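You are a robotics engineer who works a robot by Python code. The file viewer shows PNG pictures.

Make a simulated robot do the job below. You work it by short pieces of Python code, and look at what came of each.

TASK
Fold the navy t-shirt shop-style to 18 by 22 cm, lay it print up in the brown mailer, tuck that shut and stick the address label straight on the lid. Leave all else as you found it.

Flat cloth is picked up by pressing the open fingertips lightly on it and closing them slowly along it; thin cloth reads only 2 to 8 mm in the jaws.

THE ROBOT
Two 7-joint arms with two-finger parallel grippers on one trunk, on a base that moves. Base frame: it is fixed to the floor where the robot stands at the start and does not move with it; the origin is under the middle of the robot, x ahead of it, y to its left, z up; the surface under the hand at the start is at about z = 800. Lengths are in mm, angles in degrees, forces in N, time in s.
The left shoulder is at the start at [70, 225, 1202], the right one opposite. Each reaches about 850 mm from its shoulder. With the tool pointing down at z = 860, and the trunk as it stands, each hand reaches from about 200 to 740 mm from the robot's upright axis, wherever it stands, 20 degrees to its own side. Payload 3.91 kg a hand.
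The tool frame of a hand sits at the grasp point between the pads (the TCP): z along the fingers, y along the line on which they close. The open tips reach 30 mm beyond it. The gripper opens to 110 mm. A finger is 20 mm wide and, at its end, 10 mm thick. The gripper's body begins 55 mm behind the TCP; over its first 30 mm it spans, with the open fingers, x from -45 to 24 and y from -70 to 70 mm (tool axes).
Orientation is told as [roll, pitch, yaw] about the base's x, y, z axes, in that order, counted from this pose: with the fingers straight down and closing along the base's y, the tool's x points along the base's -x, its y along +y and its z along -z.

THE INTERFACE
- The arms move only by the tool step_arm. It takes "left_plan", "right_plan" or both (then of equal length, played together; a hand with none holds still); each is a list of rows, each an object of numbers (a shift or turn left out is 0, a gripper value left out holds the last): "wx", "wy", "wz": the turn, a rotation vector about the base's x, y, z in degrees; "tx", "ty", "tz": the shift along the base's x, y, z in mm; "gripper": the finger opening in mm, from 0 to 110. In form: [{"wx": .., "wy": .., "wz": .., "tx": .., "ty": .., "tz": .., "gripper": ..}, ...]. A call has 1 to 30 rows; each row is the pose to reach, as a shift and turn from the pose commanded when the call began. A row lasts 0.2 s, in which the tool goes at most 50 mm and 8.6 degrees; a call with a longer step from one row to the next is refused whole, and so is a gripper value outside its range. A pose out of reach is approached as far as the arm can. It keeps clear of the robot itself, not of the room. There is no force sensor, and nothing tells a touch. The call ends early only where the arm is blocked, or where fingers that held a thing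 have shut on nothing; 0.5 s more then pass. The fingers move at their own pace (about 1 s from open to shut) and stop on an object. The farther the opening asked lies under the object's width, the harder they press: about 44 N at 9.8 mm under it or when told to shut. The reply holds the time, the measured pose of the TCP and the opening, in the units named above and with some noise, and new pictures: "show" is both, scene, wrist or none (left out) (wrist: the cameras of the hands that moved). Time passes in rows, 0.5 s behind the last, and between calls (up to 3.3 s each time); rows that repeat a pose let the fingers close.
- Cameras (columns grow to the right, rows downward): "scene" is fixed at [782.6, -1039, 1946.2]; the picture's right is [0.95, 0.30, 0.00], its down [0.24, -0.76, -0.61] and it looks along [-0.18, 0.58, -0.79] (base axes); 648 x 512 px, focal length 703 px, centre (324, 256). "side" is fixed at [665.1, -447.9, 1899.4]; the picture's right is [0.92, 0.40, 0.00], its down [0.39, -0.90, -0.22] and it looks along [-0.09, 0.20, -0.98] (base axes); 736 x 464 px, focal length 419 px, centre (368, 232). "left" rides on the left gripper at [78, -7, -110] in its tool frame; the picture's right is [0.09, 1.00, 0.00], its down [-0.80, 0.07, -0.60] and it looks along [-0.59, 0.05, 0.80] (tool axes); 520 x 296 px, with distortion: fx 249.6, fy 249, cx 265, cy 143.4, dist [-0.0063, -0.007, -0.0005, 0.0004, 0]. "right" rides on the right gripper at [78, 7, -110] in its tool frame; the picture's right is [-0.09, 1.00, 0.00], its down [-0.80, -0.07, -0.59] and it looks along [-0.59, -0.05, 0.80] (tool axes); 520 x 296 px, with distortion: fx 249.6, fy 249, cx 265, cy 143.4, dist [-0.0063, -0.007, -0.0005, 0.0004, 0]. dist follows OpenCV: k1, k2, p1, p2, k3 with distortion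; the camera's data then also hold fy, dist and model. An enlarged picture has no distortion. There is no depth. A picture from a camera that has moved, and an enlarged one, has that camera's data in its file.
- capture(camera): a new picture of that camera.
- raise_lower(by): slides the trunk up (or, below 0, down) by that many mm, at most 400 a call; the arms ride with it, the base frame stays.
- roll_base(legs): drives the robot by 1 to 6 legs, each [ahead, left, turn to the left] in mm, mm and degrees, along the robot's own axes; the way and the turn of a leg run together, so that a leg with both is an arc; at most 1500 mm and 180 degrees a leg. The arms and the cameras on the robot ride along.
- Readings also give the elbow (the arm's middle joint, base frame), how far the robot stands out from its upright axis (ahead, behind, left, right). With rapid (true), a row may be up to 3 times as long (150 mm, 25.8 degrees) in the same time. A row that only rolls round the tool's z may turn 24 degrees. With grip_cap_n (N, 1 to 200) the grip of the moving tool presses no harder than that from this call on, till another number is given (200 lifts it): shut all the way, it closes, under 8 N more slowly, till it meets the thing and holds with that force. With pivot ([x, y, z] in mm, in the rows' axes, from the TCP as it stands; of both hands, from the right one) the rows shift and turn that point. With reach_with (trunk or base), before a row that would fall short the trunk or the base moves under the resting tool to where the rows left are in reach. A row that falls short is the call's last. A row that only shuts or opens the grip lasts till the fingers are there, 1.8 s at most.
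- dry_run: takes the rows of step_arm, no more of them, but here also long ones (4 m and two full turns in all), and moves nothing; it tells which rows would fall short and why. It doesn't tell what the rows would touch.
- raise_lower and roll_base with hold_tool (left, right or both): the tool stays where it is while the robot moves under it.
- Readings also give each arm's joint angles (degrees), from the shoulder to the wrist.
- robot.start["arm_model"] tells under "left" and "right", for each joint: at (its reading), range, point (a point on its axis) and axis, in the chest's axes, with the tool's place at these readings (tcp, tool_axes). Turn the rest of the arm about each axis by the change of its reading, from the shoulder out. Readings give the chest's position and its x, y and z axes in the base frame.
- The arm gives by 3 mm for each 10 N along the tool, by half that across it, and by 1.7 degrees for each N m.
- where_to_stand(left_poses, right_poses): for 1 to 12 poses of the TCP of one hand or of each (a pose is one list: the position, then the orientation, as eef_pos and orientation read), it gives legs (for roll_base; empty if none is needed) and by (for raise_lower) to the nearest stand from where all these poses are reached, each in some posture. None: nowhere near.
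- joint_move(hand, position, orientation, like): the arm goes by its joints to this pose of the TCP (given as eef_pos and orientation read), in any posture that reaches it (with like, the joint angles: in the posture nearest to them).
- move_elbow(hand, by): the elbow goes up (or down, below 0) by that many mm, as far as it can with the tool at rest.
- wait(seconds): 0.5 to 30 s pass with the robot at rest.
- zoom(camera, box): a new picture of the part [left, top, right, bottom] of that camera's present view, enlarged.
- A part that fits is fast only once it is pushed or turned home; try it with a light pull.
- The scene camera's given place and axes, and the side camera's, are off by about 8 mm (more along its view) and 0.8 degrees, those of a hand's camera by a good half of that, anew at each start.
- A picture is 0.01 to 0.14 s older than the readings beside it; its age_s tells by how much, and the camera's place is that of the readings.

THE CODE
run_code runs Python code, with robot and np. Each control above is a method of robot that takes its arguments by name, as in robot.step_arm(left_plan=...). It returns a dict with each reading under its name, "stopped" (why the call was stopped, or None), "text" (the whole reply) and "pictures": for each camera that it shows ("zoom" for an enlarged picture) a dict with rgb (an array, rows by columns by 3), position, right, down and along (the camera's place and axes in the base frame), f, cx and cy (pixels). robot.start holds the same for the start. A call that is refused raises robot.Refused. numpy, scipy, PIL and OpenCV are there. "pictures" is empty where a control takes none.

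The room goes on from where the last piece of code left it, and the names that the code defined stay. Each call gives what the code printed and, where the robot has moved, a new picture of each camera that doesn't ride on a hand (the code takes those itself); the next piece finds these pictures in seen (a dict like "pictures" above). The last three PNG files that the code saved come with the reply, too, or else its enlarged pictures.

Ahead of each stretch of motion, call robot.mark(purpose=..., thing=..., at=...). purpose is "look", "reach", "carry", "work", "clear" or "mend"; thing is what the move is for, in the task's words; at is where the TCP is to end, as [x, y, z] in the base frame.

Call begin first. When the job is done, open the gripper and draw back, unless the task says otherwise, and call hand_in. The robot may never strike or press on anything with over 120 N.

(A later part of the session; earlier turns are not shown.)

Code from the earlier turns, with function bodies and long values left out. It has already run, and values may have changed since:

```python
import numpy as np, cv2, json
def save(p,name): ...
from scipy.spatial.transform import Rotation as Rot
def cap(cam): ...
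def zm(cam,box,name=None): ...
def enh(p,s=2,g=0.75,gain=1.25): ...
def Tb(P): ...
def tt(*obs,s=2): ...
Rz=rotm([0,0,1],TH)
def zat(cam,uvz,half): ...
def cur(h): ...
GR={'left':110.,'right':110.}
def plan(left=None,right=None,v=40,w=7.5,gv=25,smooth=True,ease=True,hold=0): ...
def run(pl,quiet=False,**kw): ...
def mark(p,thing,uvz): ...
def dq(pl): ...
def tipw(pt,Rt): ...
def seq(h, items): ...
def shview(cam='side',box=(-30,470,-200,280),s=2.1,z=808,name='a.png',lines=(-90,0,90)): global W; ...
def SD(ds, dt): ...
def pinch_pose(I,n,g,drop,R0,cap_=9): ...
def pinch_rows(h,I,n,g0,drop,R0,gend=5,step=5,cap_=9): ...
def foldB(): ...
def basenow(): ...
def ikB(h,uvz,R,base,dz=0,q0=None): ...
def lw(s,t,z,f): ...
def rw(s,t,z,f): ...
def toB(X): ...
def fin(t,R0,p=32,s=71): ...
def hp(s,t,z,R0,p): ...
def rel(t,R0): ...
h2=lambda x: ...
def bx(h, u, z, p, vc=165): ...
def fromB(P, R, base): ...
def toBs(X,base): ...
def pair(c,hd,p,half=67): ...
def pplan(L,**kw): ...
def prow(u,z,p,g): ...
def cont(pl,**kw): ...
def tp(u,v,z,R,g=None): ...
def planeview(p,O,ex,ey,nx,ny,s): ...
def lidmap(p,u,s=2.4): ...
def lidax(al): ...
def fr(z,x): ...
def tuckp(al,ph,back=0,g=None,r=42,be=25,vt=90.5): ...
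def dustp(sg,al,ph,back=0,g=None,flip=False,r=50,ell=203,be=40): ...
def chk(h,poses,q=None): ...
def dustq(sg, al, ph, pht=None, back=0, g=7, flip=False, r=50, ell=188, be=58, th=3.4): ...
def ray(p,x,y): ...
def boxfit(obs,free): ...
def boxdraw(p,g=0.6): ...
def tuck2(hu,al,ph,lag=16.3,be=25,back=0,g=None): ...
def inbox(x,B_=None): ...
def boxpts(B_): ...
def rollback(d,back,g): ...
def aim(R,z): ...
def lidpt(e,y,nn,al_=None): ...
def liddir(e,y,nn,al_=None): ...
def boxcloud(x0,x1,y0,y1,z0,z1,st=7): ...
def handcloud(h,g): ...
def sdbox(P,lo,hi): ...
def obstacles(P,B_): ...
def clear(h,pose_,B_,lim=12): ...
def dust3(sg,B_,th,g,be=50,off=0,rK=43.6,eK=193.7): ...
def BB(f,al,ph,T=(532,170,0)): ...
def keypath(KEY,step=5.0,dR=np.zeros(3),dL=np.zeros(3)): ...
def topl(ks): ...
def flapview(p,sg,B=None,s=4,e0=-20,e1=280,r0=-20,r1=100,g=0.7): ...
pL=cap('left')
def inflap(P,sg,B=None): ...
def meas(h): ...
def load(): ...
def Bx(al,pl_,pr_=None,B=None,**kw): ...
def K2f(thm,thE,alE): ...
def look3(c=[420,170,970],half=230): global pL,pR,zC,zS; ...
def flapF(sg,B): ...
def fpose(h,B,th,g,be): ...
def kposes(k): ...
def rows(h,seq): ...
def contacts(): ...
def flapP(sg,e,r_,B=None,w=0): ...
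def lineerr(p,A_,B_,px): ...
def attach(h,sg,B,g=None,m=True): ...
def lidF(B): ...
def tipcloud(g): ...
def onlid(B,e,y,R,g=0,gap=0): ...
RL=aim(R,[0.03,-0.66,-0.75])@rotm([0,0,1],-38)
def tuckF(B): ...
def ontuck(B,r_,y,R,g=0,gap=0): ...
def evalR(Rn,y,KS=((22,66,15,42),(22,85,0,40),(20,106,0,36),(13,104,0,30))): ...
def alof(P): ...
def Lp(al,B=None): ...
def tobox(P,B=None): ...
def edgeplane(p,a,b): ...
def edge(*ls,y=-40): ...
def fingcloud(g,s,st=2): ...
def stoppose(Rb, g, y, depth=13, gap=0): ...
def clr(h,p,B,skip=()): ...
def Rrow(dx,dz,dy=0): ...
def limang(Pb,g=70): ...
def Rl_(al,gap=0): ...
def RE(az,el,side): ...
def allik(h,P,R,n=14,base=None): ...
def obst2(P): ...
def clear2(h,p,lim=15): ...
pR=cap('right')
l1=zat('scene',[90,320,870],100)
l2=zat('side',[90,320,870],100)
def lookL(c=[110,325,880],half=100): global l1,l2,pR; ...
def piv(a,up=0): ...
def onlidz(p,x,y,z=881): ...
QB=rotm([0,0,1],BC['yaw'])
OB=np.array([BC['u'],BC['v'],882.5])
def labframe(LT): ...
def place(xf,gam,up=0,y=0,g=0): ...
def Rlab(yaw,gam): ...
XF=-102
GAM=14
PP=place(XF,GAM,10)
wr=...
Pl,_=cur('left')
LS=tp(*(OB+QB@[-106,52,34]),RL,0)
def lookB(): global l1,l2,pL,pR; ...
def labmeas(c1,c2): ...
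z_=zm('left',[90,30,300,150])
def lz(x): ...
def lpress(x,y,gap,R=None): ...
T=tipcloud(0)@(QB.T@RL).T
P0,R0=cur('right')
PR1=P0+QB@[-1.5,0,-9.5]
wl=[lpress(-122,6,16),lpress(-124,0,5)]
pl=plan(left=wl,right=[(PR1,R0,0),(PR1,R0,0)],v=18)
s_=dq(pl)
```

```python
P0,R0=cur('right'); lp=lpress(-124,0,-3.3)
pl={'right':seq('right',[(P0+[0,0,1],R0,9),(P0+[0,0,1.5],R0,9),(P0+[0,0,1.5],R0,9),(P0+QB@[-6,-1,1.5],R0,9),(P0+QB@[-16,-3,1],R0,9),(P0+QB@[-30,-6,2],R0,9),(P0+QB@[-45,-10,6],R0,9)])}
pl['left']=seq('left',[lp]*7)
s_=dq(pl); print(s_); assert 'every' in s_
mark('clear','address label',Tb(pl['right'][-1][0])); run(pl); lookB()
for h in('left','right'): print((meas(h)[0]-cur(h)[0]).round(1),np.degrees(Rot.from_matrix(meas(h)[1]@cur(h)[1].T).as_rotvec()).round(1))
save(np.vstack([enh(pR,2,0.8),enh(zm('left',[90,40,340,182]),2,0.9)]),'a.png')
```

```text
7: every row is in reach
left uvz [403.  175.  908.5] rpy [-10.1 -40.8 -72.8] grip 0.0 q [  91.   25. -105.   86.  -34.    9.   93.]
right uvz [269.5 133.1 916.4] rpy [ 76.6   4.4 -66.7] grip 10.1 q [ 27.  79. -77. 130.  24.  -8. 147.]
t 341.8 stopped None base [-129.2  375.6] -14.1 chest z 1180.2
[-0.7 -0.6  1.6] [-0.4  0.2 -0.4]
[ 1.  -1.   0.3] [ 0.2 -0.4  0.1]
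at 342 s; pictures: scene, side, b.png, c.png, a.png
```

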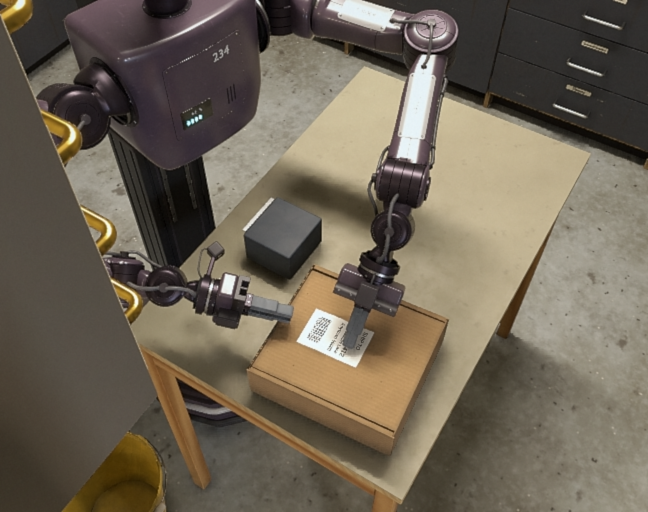

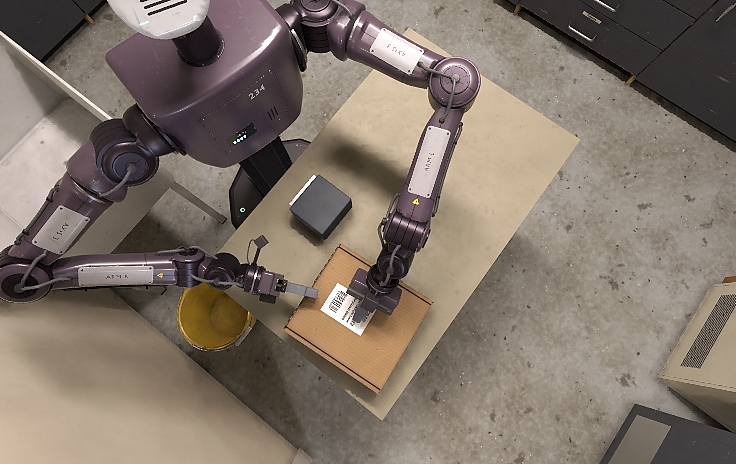

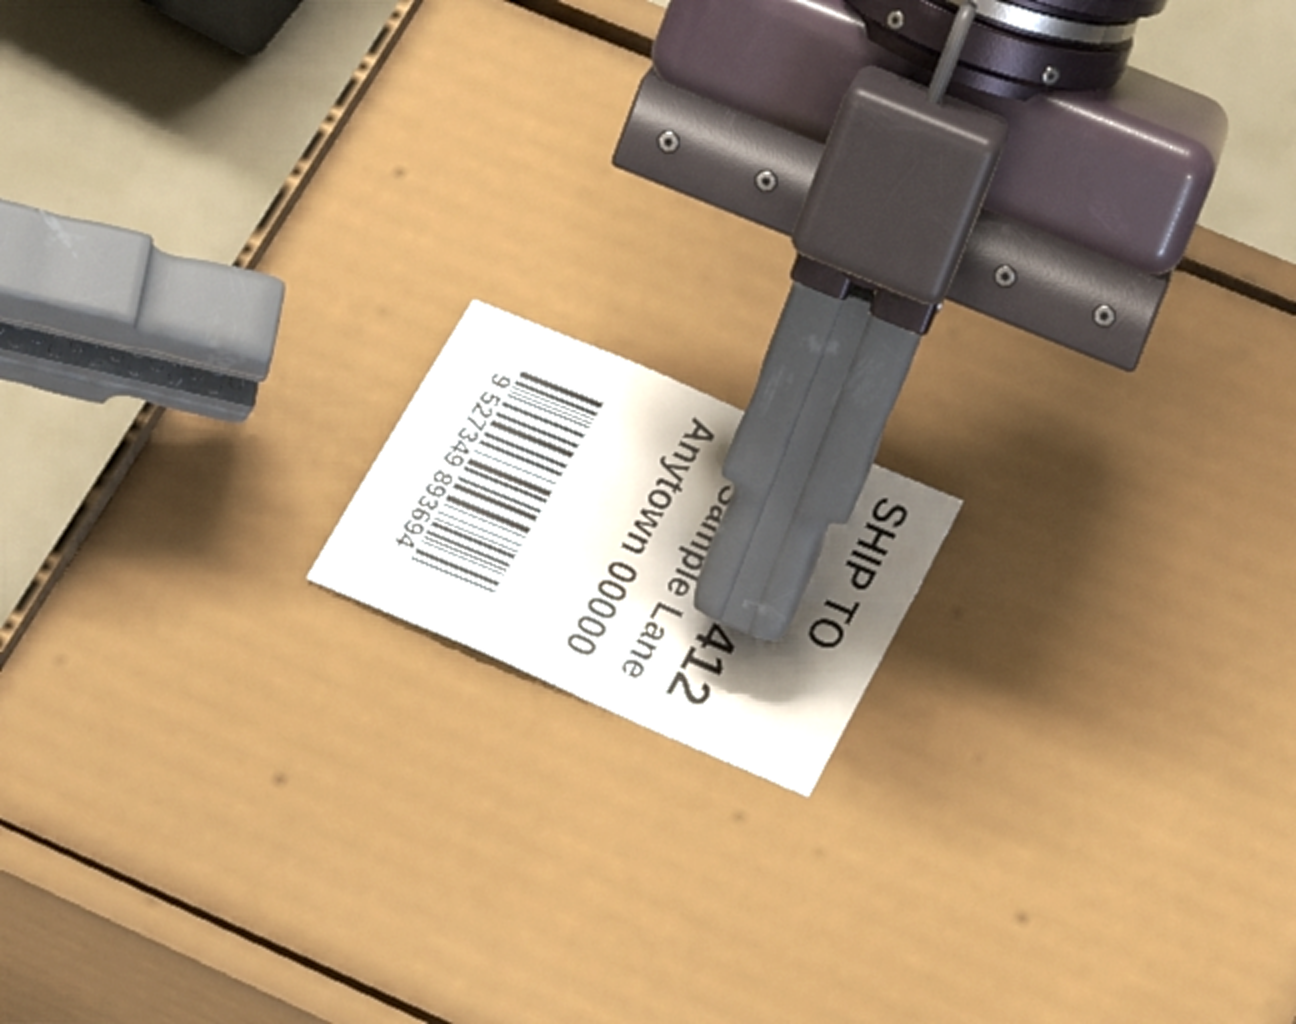

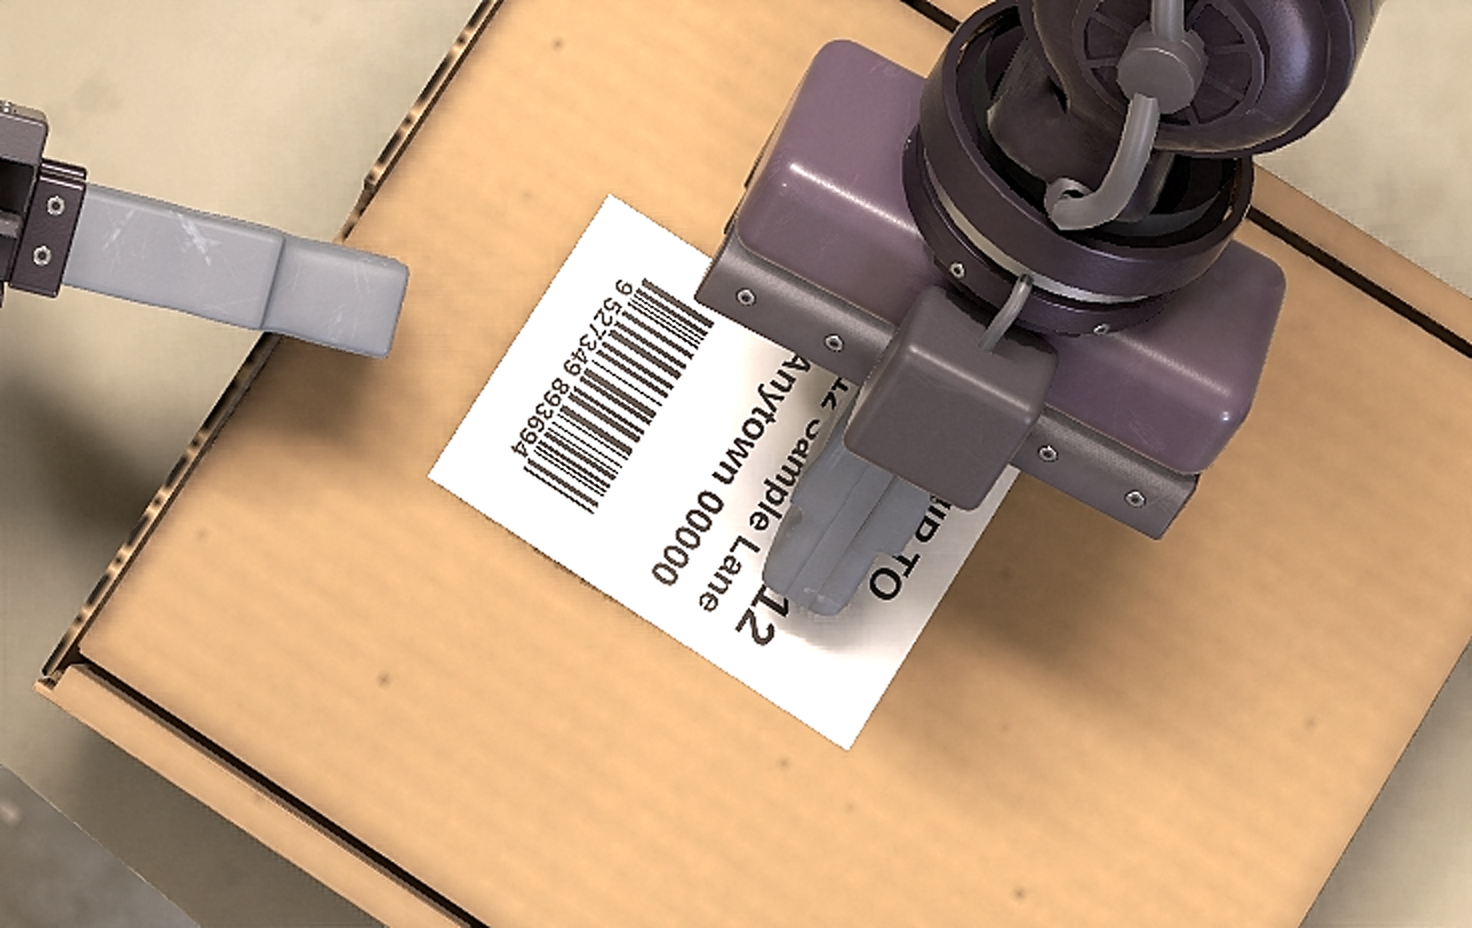

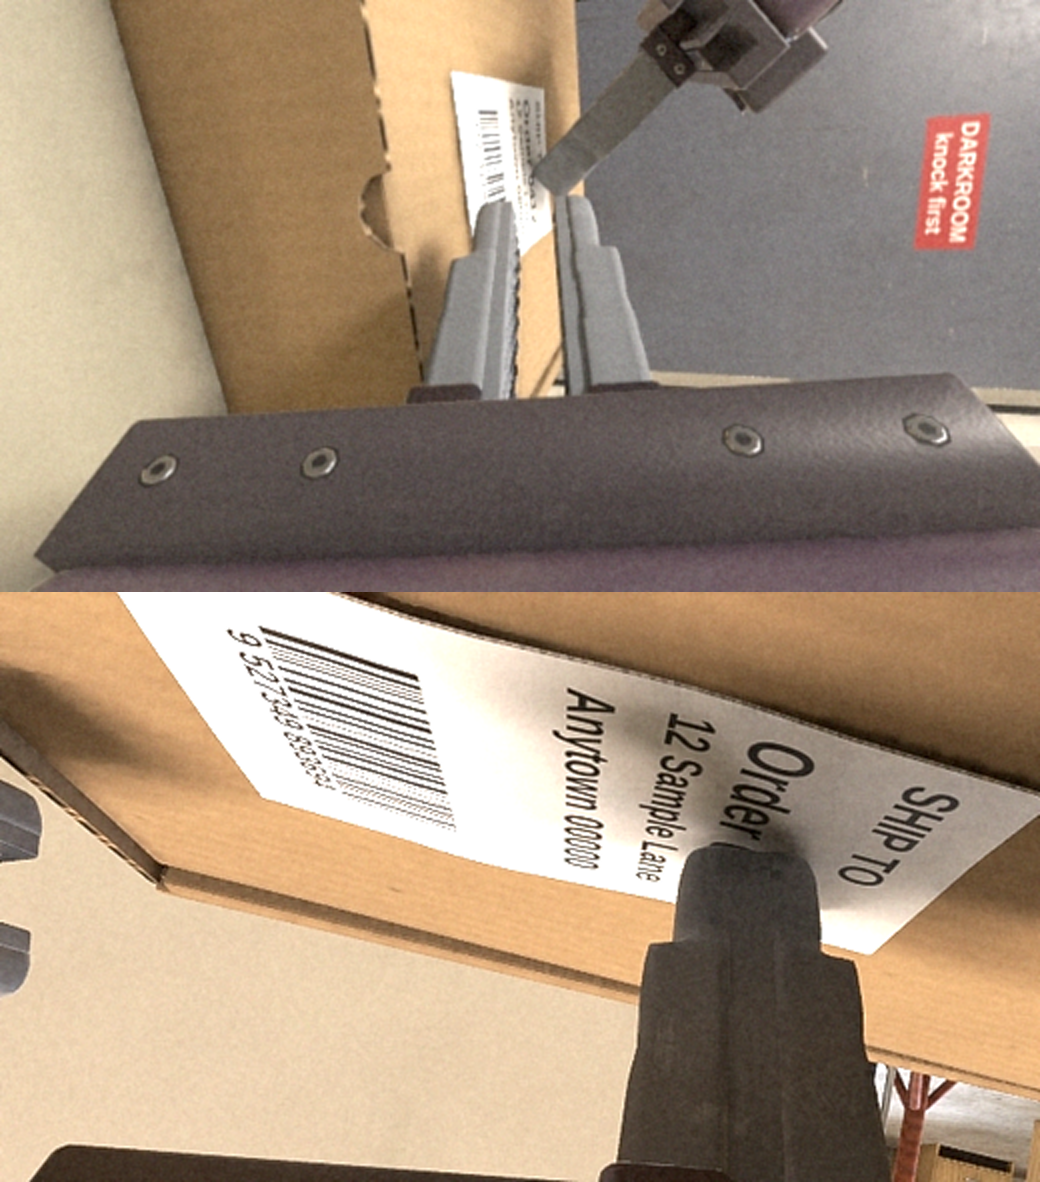

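```python
print(cur('left')); print(cur('right'))
for x in (-124,-162,-200): print(lpress(x,0,-4))
lookB()
```

```text
(array([403.67, 175.61, 906.87]), array([[-0.23,  0.97,  0.03],
       [ 0.73,  0.19, -0.66],
       [-0.65, -0.13, -0.75]]))
(array([268.48, 134.07, 916.11]), array([[-0.39,  0.25,  0.89],
       [ 0.92,  0.03,  0.4 ],
       [ 0.08,  0.97, -0.24]]))
(array([403.67, 175.61, 906.17]), array([[-0.23,  0.97,  0.03],
       [ 0.73,  0.19, -0.66],
       [-0.65, -0.13, -0.75]]), 0)
(array([365.82, 172.27, 905.99]), array([[-0.23,  0.97,  0.03],
       [ 0.73,  0.19, -0.66],
       [-0.65, -0.13, -0.75]]), 0)
(array([327.96, 168.92, 905.82]), array([[-0.23,  0.97,  0.03],
       [ 0.73,  0.19, -0.66],
       [-0.65, -0.13, -0.75]]), 0)
at 342 s; pictures: a.png, b.png, c.png
```

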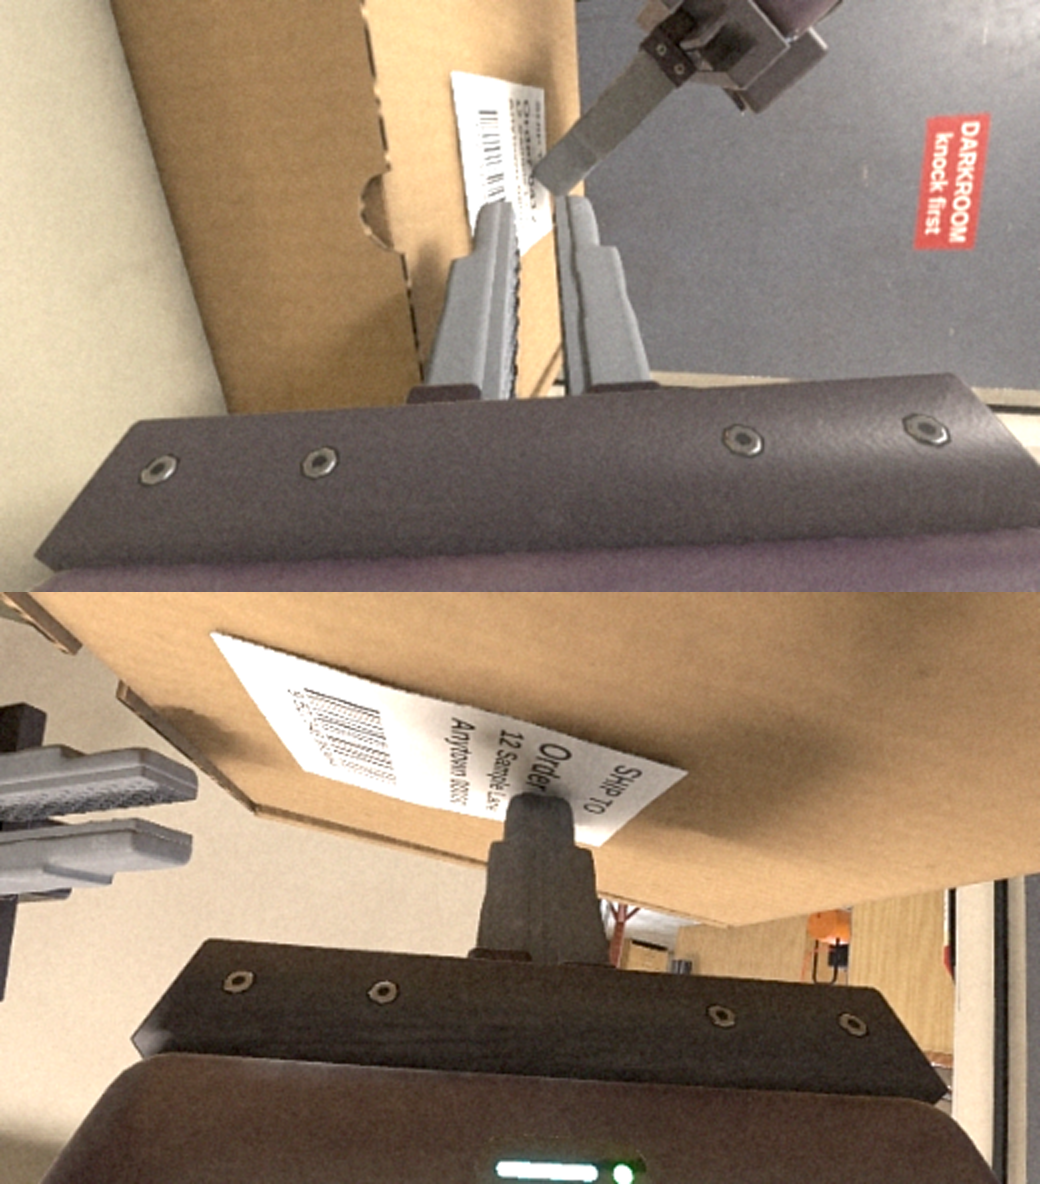

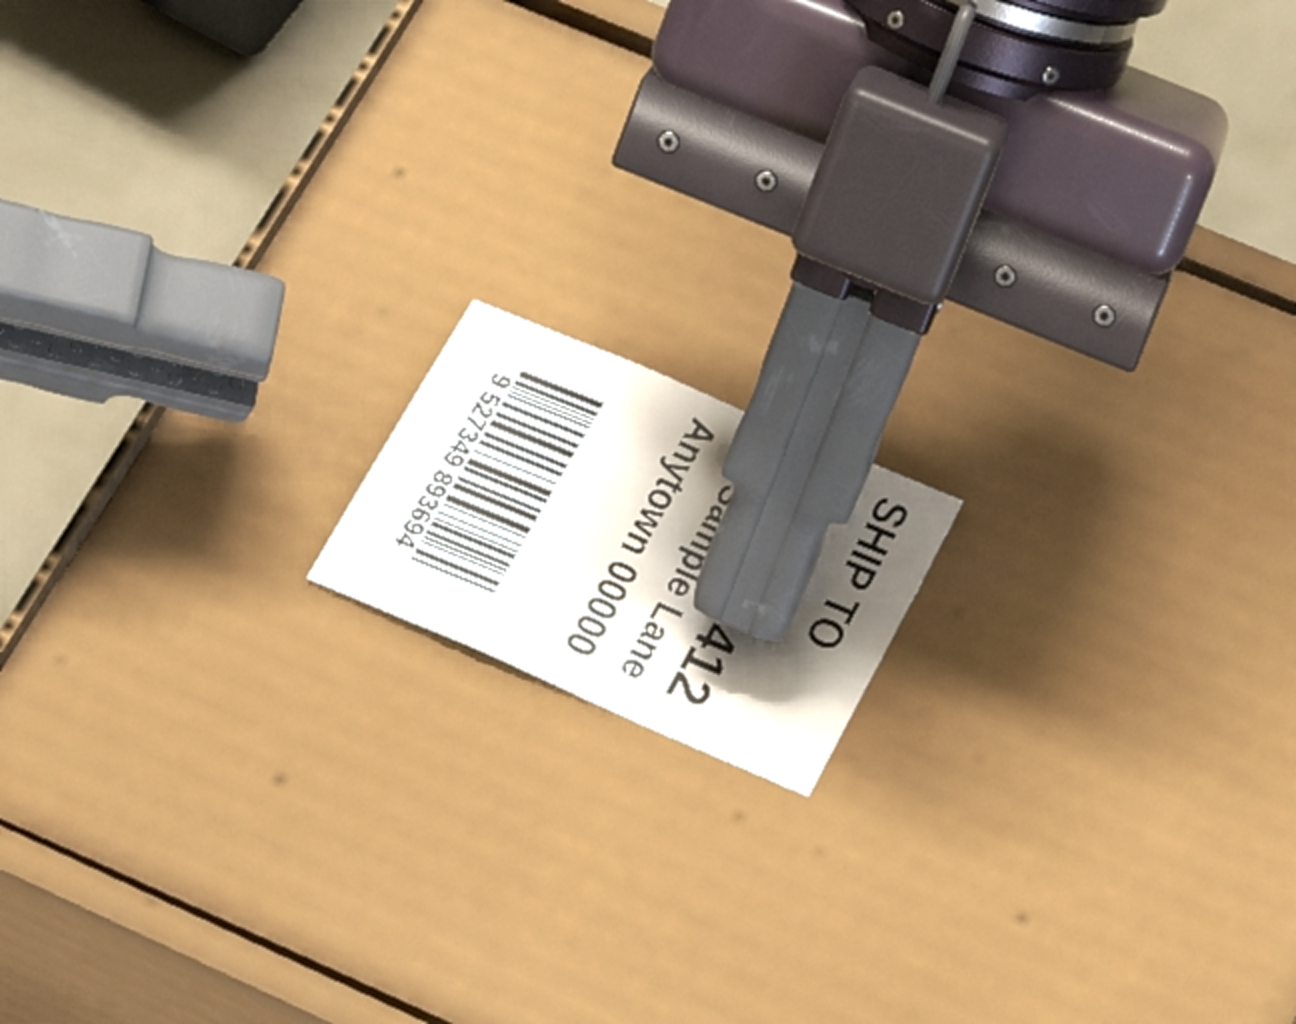

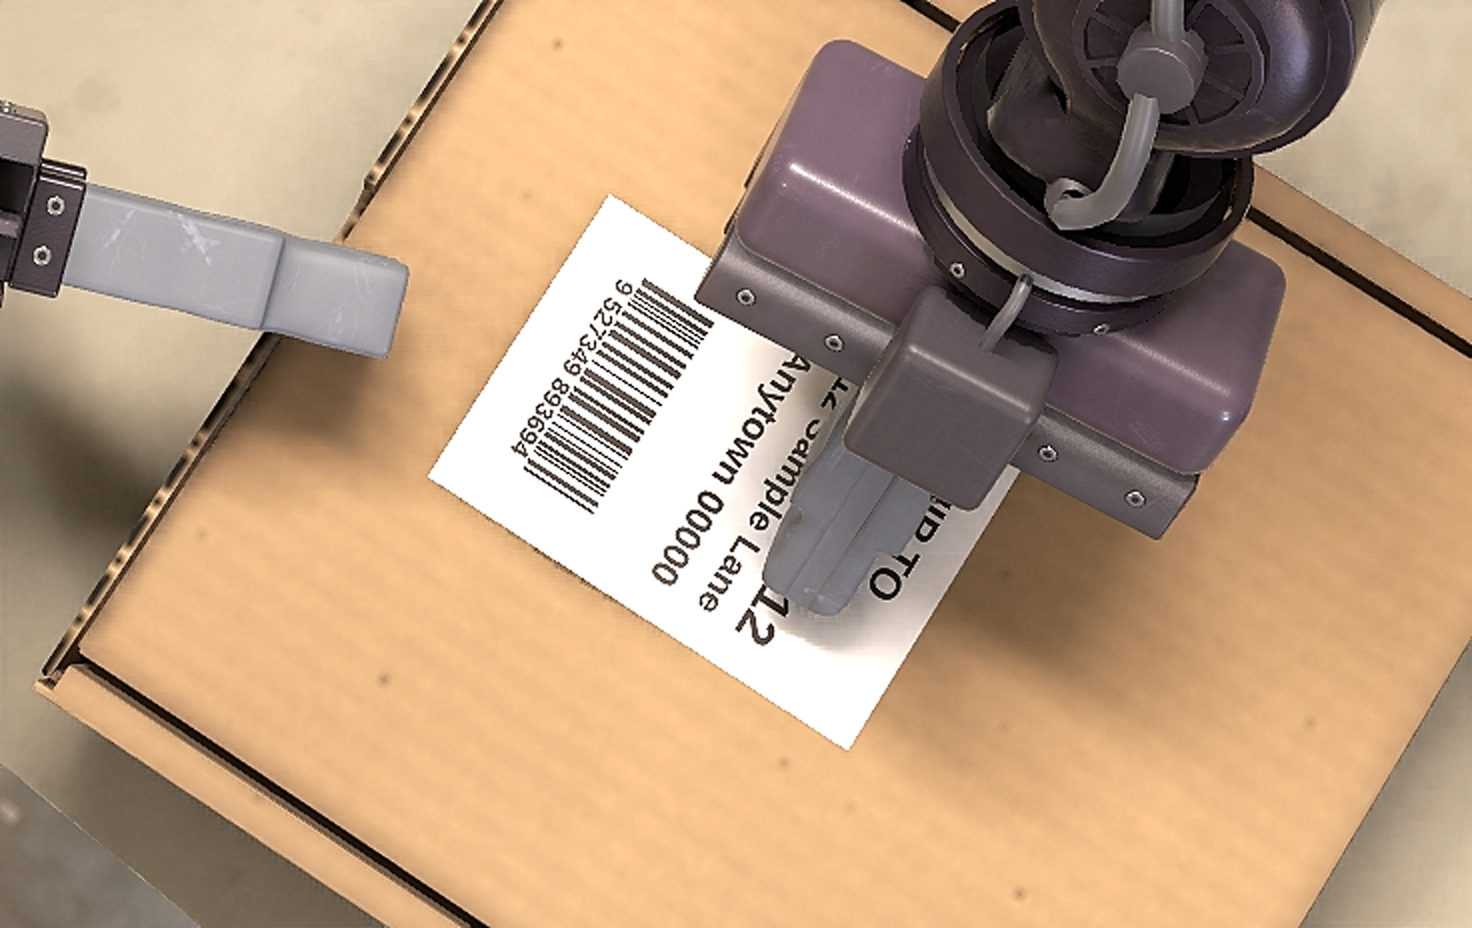

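```python
from scipy.spatial import cKDTree
def hh(pl_,pr_):
    A=np.vstack([c@pl_[1].T+pl_[0] for c in handcloud('left',pl_[2]).values()]); B=np.vstack([c@pr_[1].T+pr_[0] for c in handcloud('right',pr_[2]).values()])
    return cKDTree(A).query(B)[0].min()
PRr=(*cur('right'),GR['right'])
for x in (-124,-162,-200): print(x,hh(lpress(x,0,-4.5),PRr), clear2('left',lpress(x,0,-4.5)))
rowsL=[lpress(-124,0,3),lpress(-143,0,8),lpress(-162,0,5),lpress(-162,0,0),lpress(-162,0,-4.5),lpress(-162,0,-4.5)]
pl={'left':seq('left',rowsL)}; print(dq(pl))
print(meas('left'))
```

```text
-124 66.48261841055287 fing-box:-6
-162 50.43584209443422 fing-box:-6
-200 20.736597795965682 fing-box:-6
6: every row is in reach
(array([403.01, 175.03, 908.5 ]), array([[-0.22,  0.97,  0.02],
       [ 0.72,  0.18, -0.67],
       [-0.65, -0.13, -0.75]]))
at 342 s; pictures: scene, side
```

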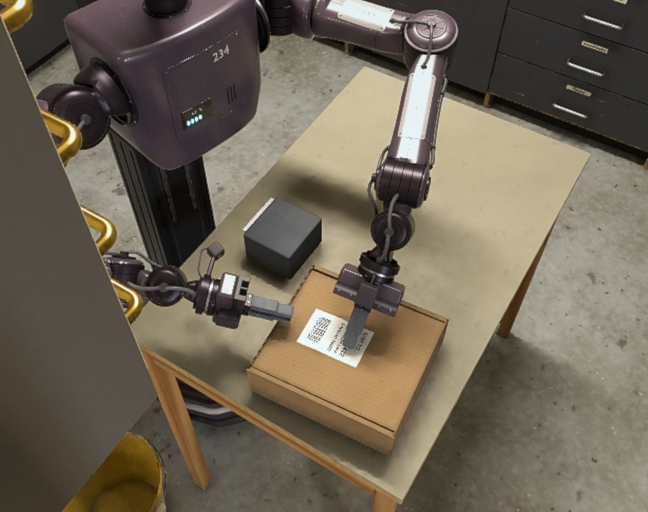

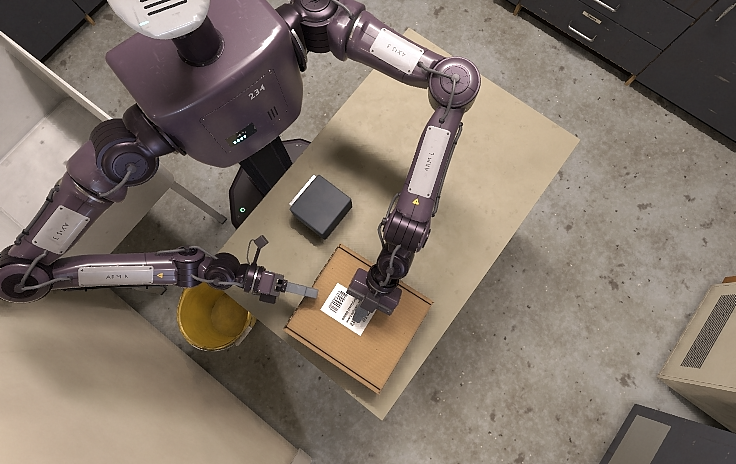

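```python
mark('work','address label',lpress(-162,0,-4.5)[0])
run(pl)
print(meas('left')[0]-cur('left')[0])
lookB()
```

```text
left uvz [366.  171.6 907.9] rpy [-10.  -41.  -72.8] grip 0.0 q [  91.   26. -105.   94.  -33.    4.   96.]
right uvz [269.5 133.1 916.6] rpy [ 76.6   4.4 -66.7] grip 10.1 q [ 27.  78. -77. 130.  24.  -8. 147.]
t 343.2 stopped None base [-129.2  375.6] -14.1 chest z 1181.9
[ 0.21 -0.67  2.41]
at 343 s; pictures: scene, side, a.png, b.png, c.png
```

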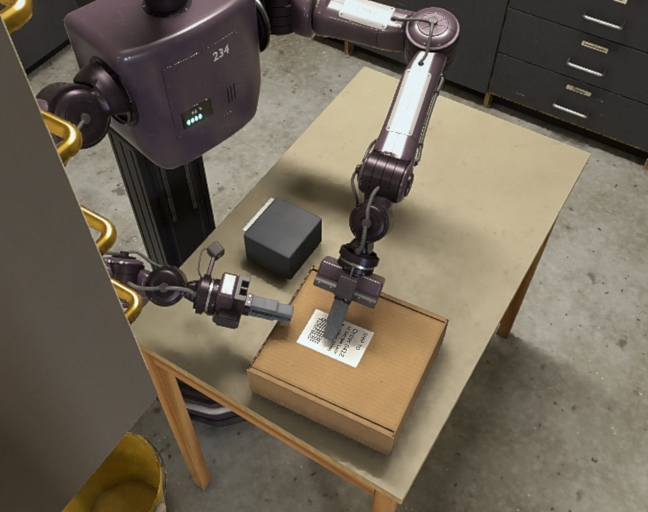

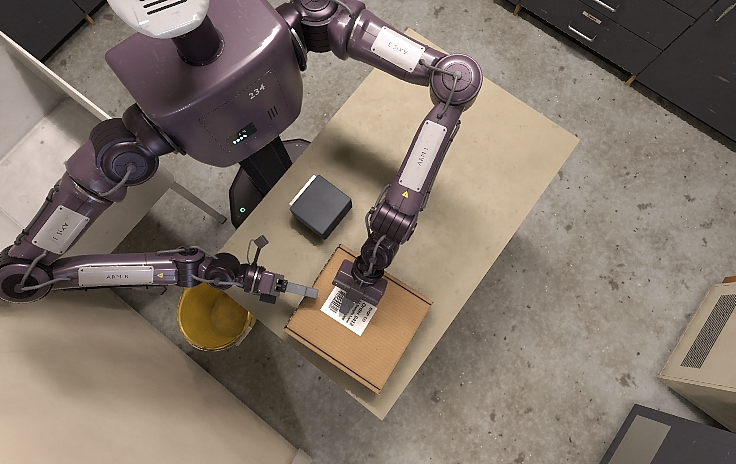

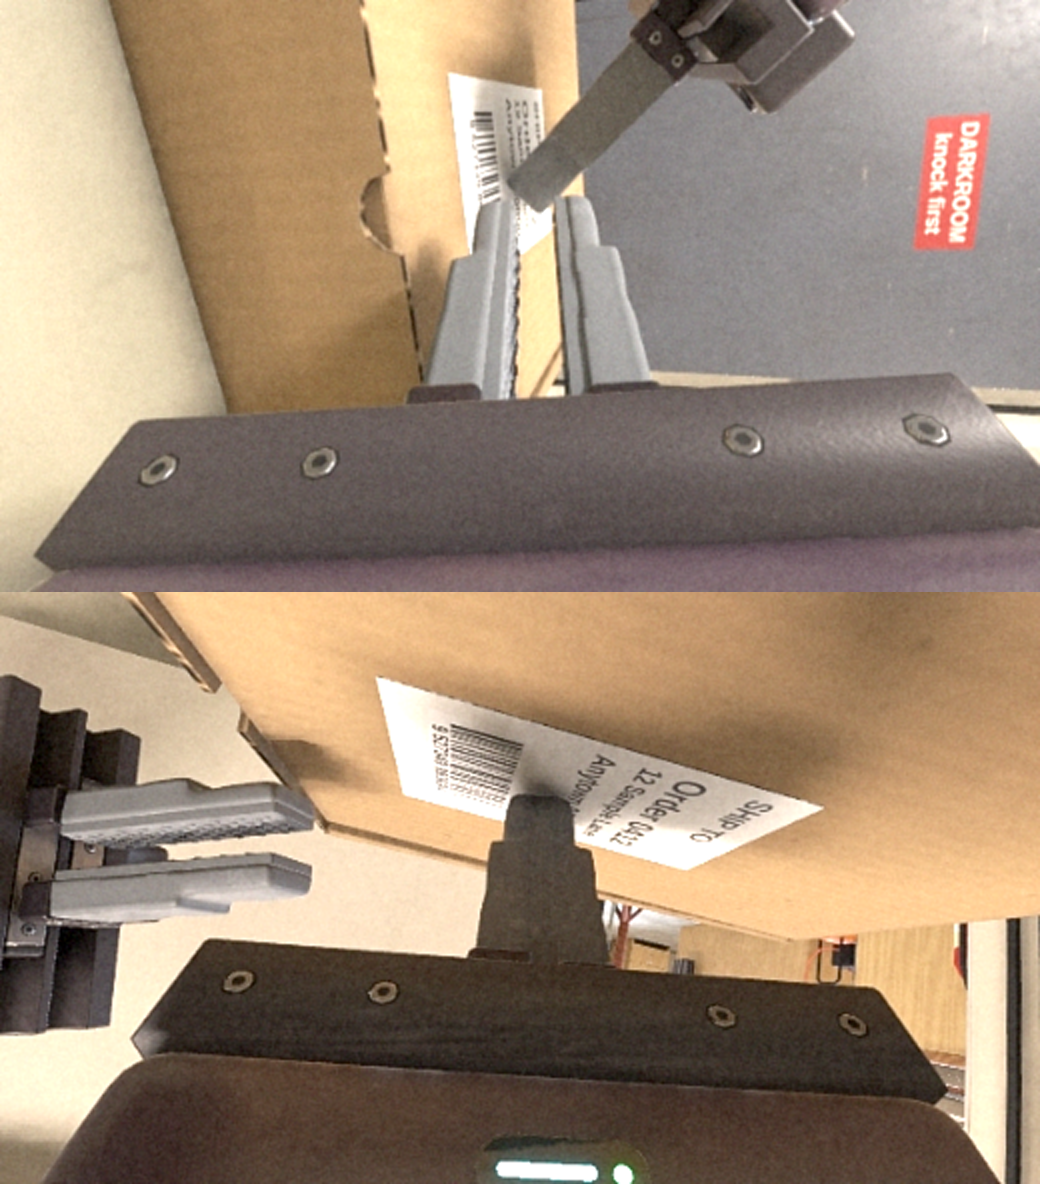

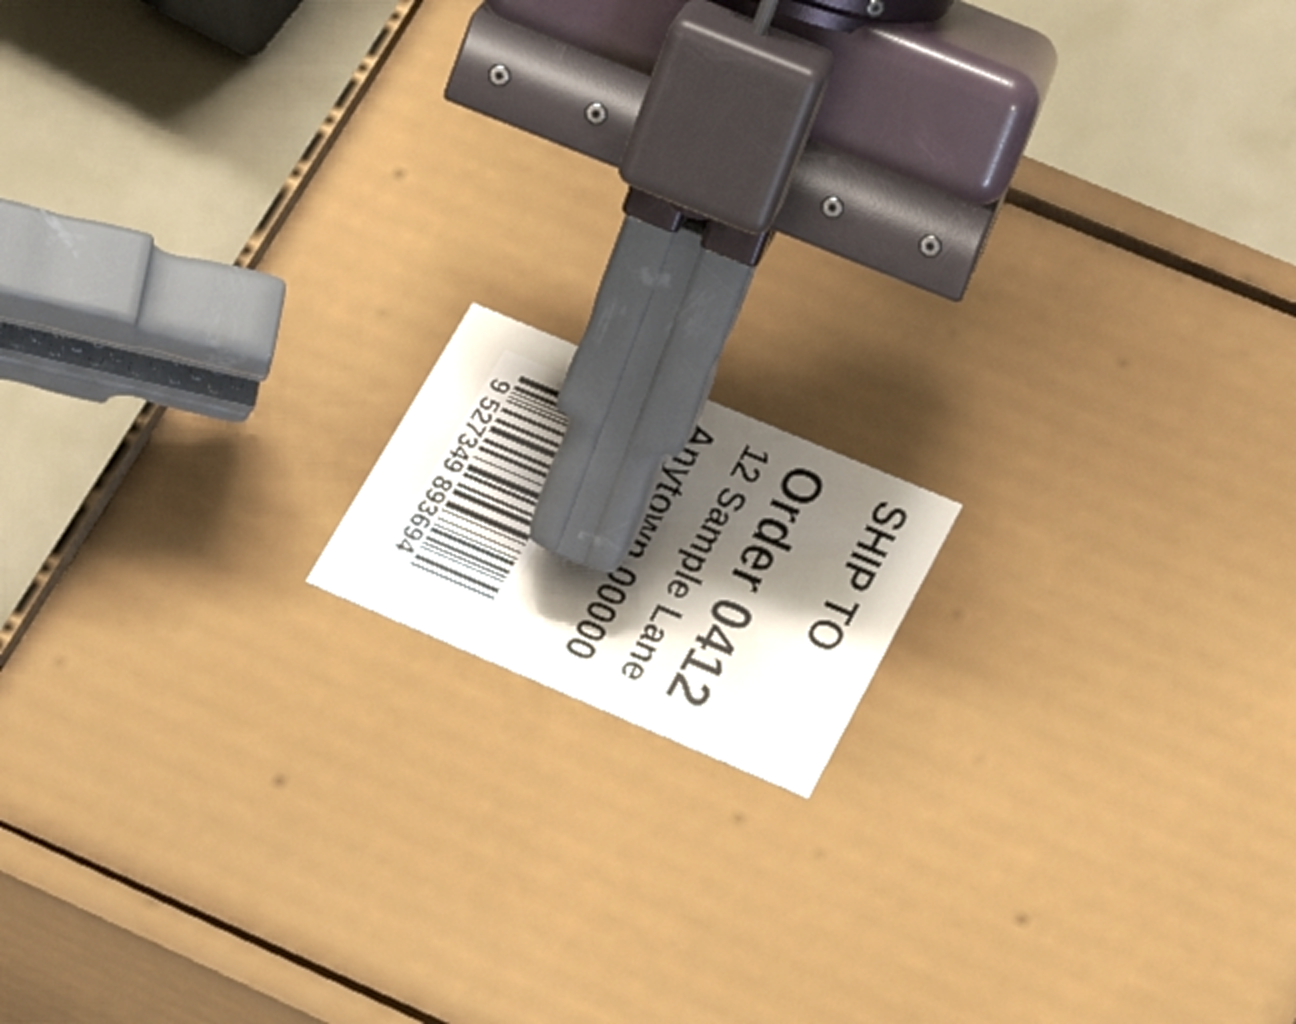

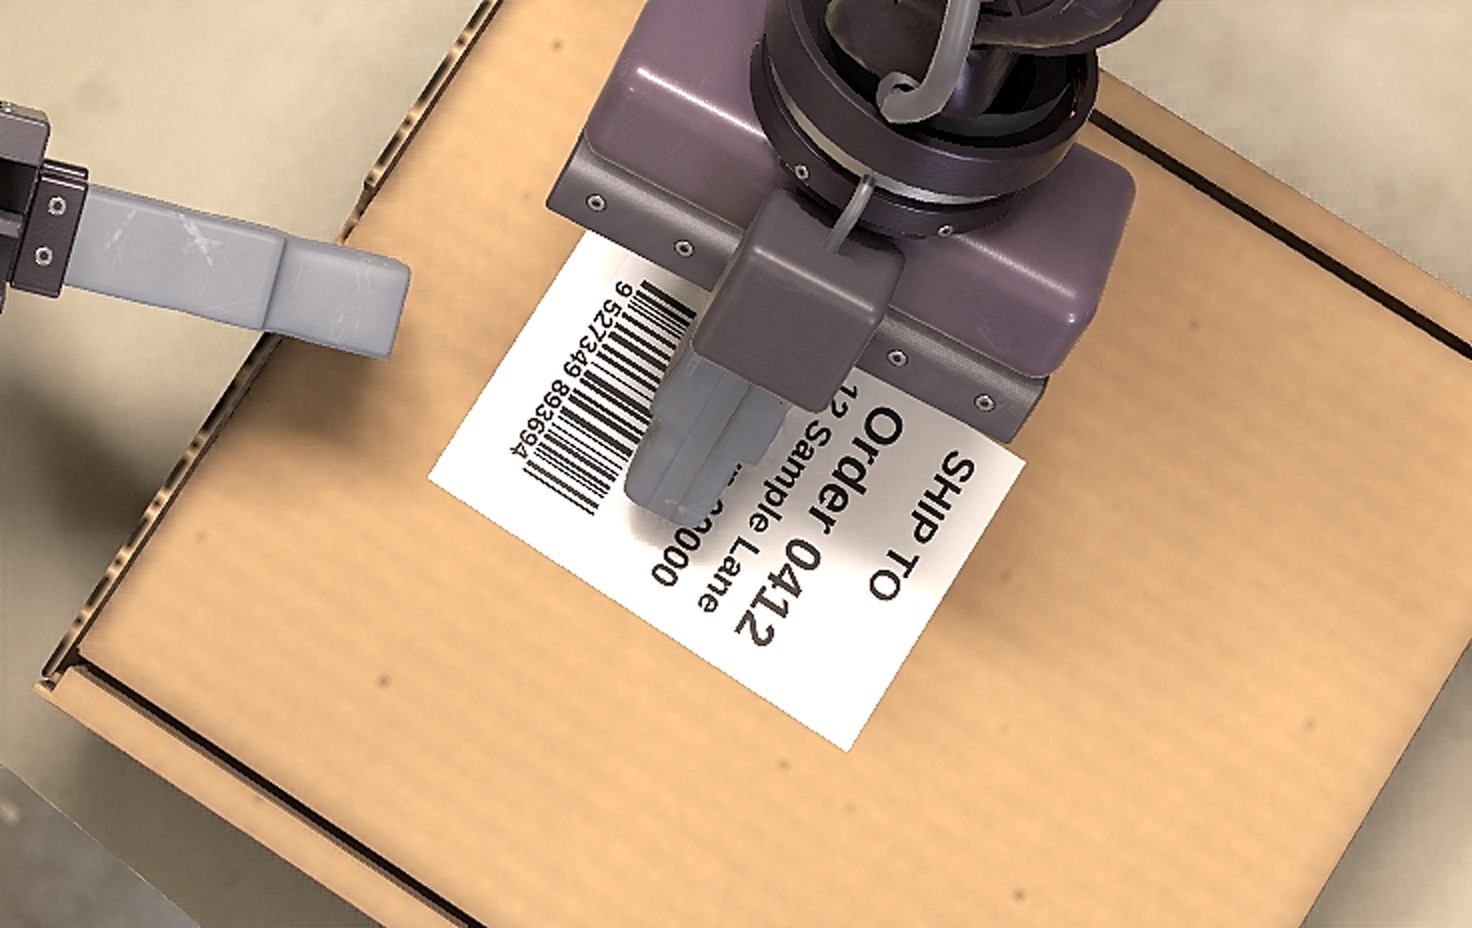

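```python
rowsL=[lpress(-162,0,2.5),lpress(-180,0,7),lpress(-198,0,4),lpress(-198,0,-1),lpress(-198,0,-5),lpress(-198,0,-5)]
print([round(hh(p,PRr)) for p in rowsL])
pl={'left':seq('left',rowsL)}; s=dq(pl); print(s); assert 'every' in s
mark('work','address label',lpress(-198,0,-5)[0])
run(pl)
print(meas('left')[0]-cur('left')[0])
lookB()
```

```text
[54, 36, 20, 21, 23, 23]
6: every row is in reach
left uvz [329.1 168.2 907.2] rpy [-10.2 -40.9 -72.8] grip 0.0 q [  91.   26. -105.  100.  -33.   -1.  100.]
right uvz [269.1 133.  916.6] rpy [ 76.6   4.4 -66.7] grip 10.1 q [ 27.  78. -77. 130.  24.  -8. 147.]
t 344.6 stopped None base [-129.2  375.5] -14.1 chest z 1181.5
[-0.81 -0.91  2.37]
at 345 s; pictures: scene, side, a.png, b.png, c.png
```

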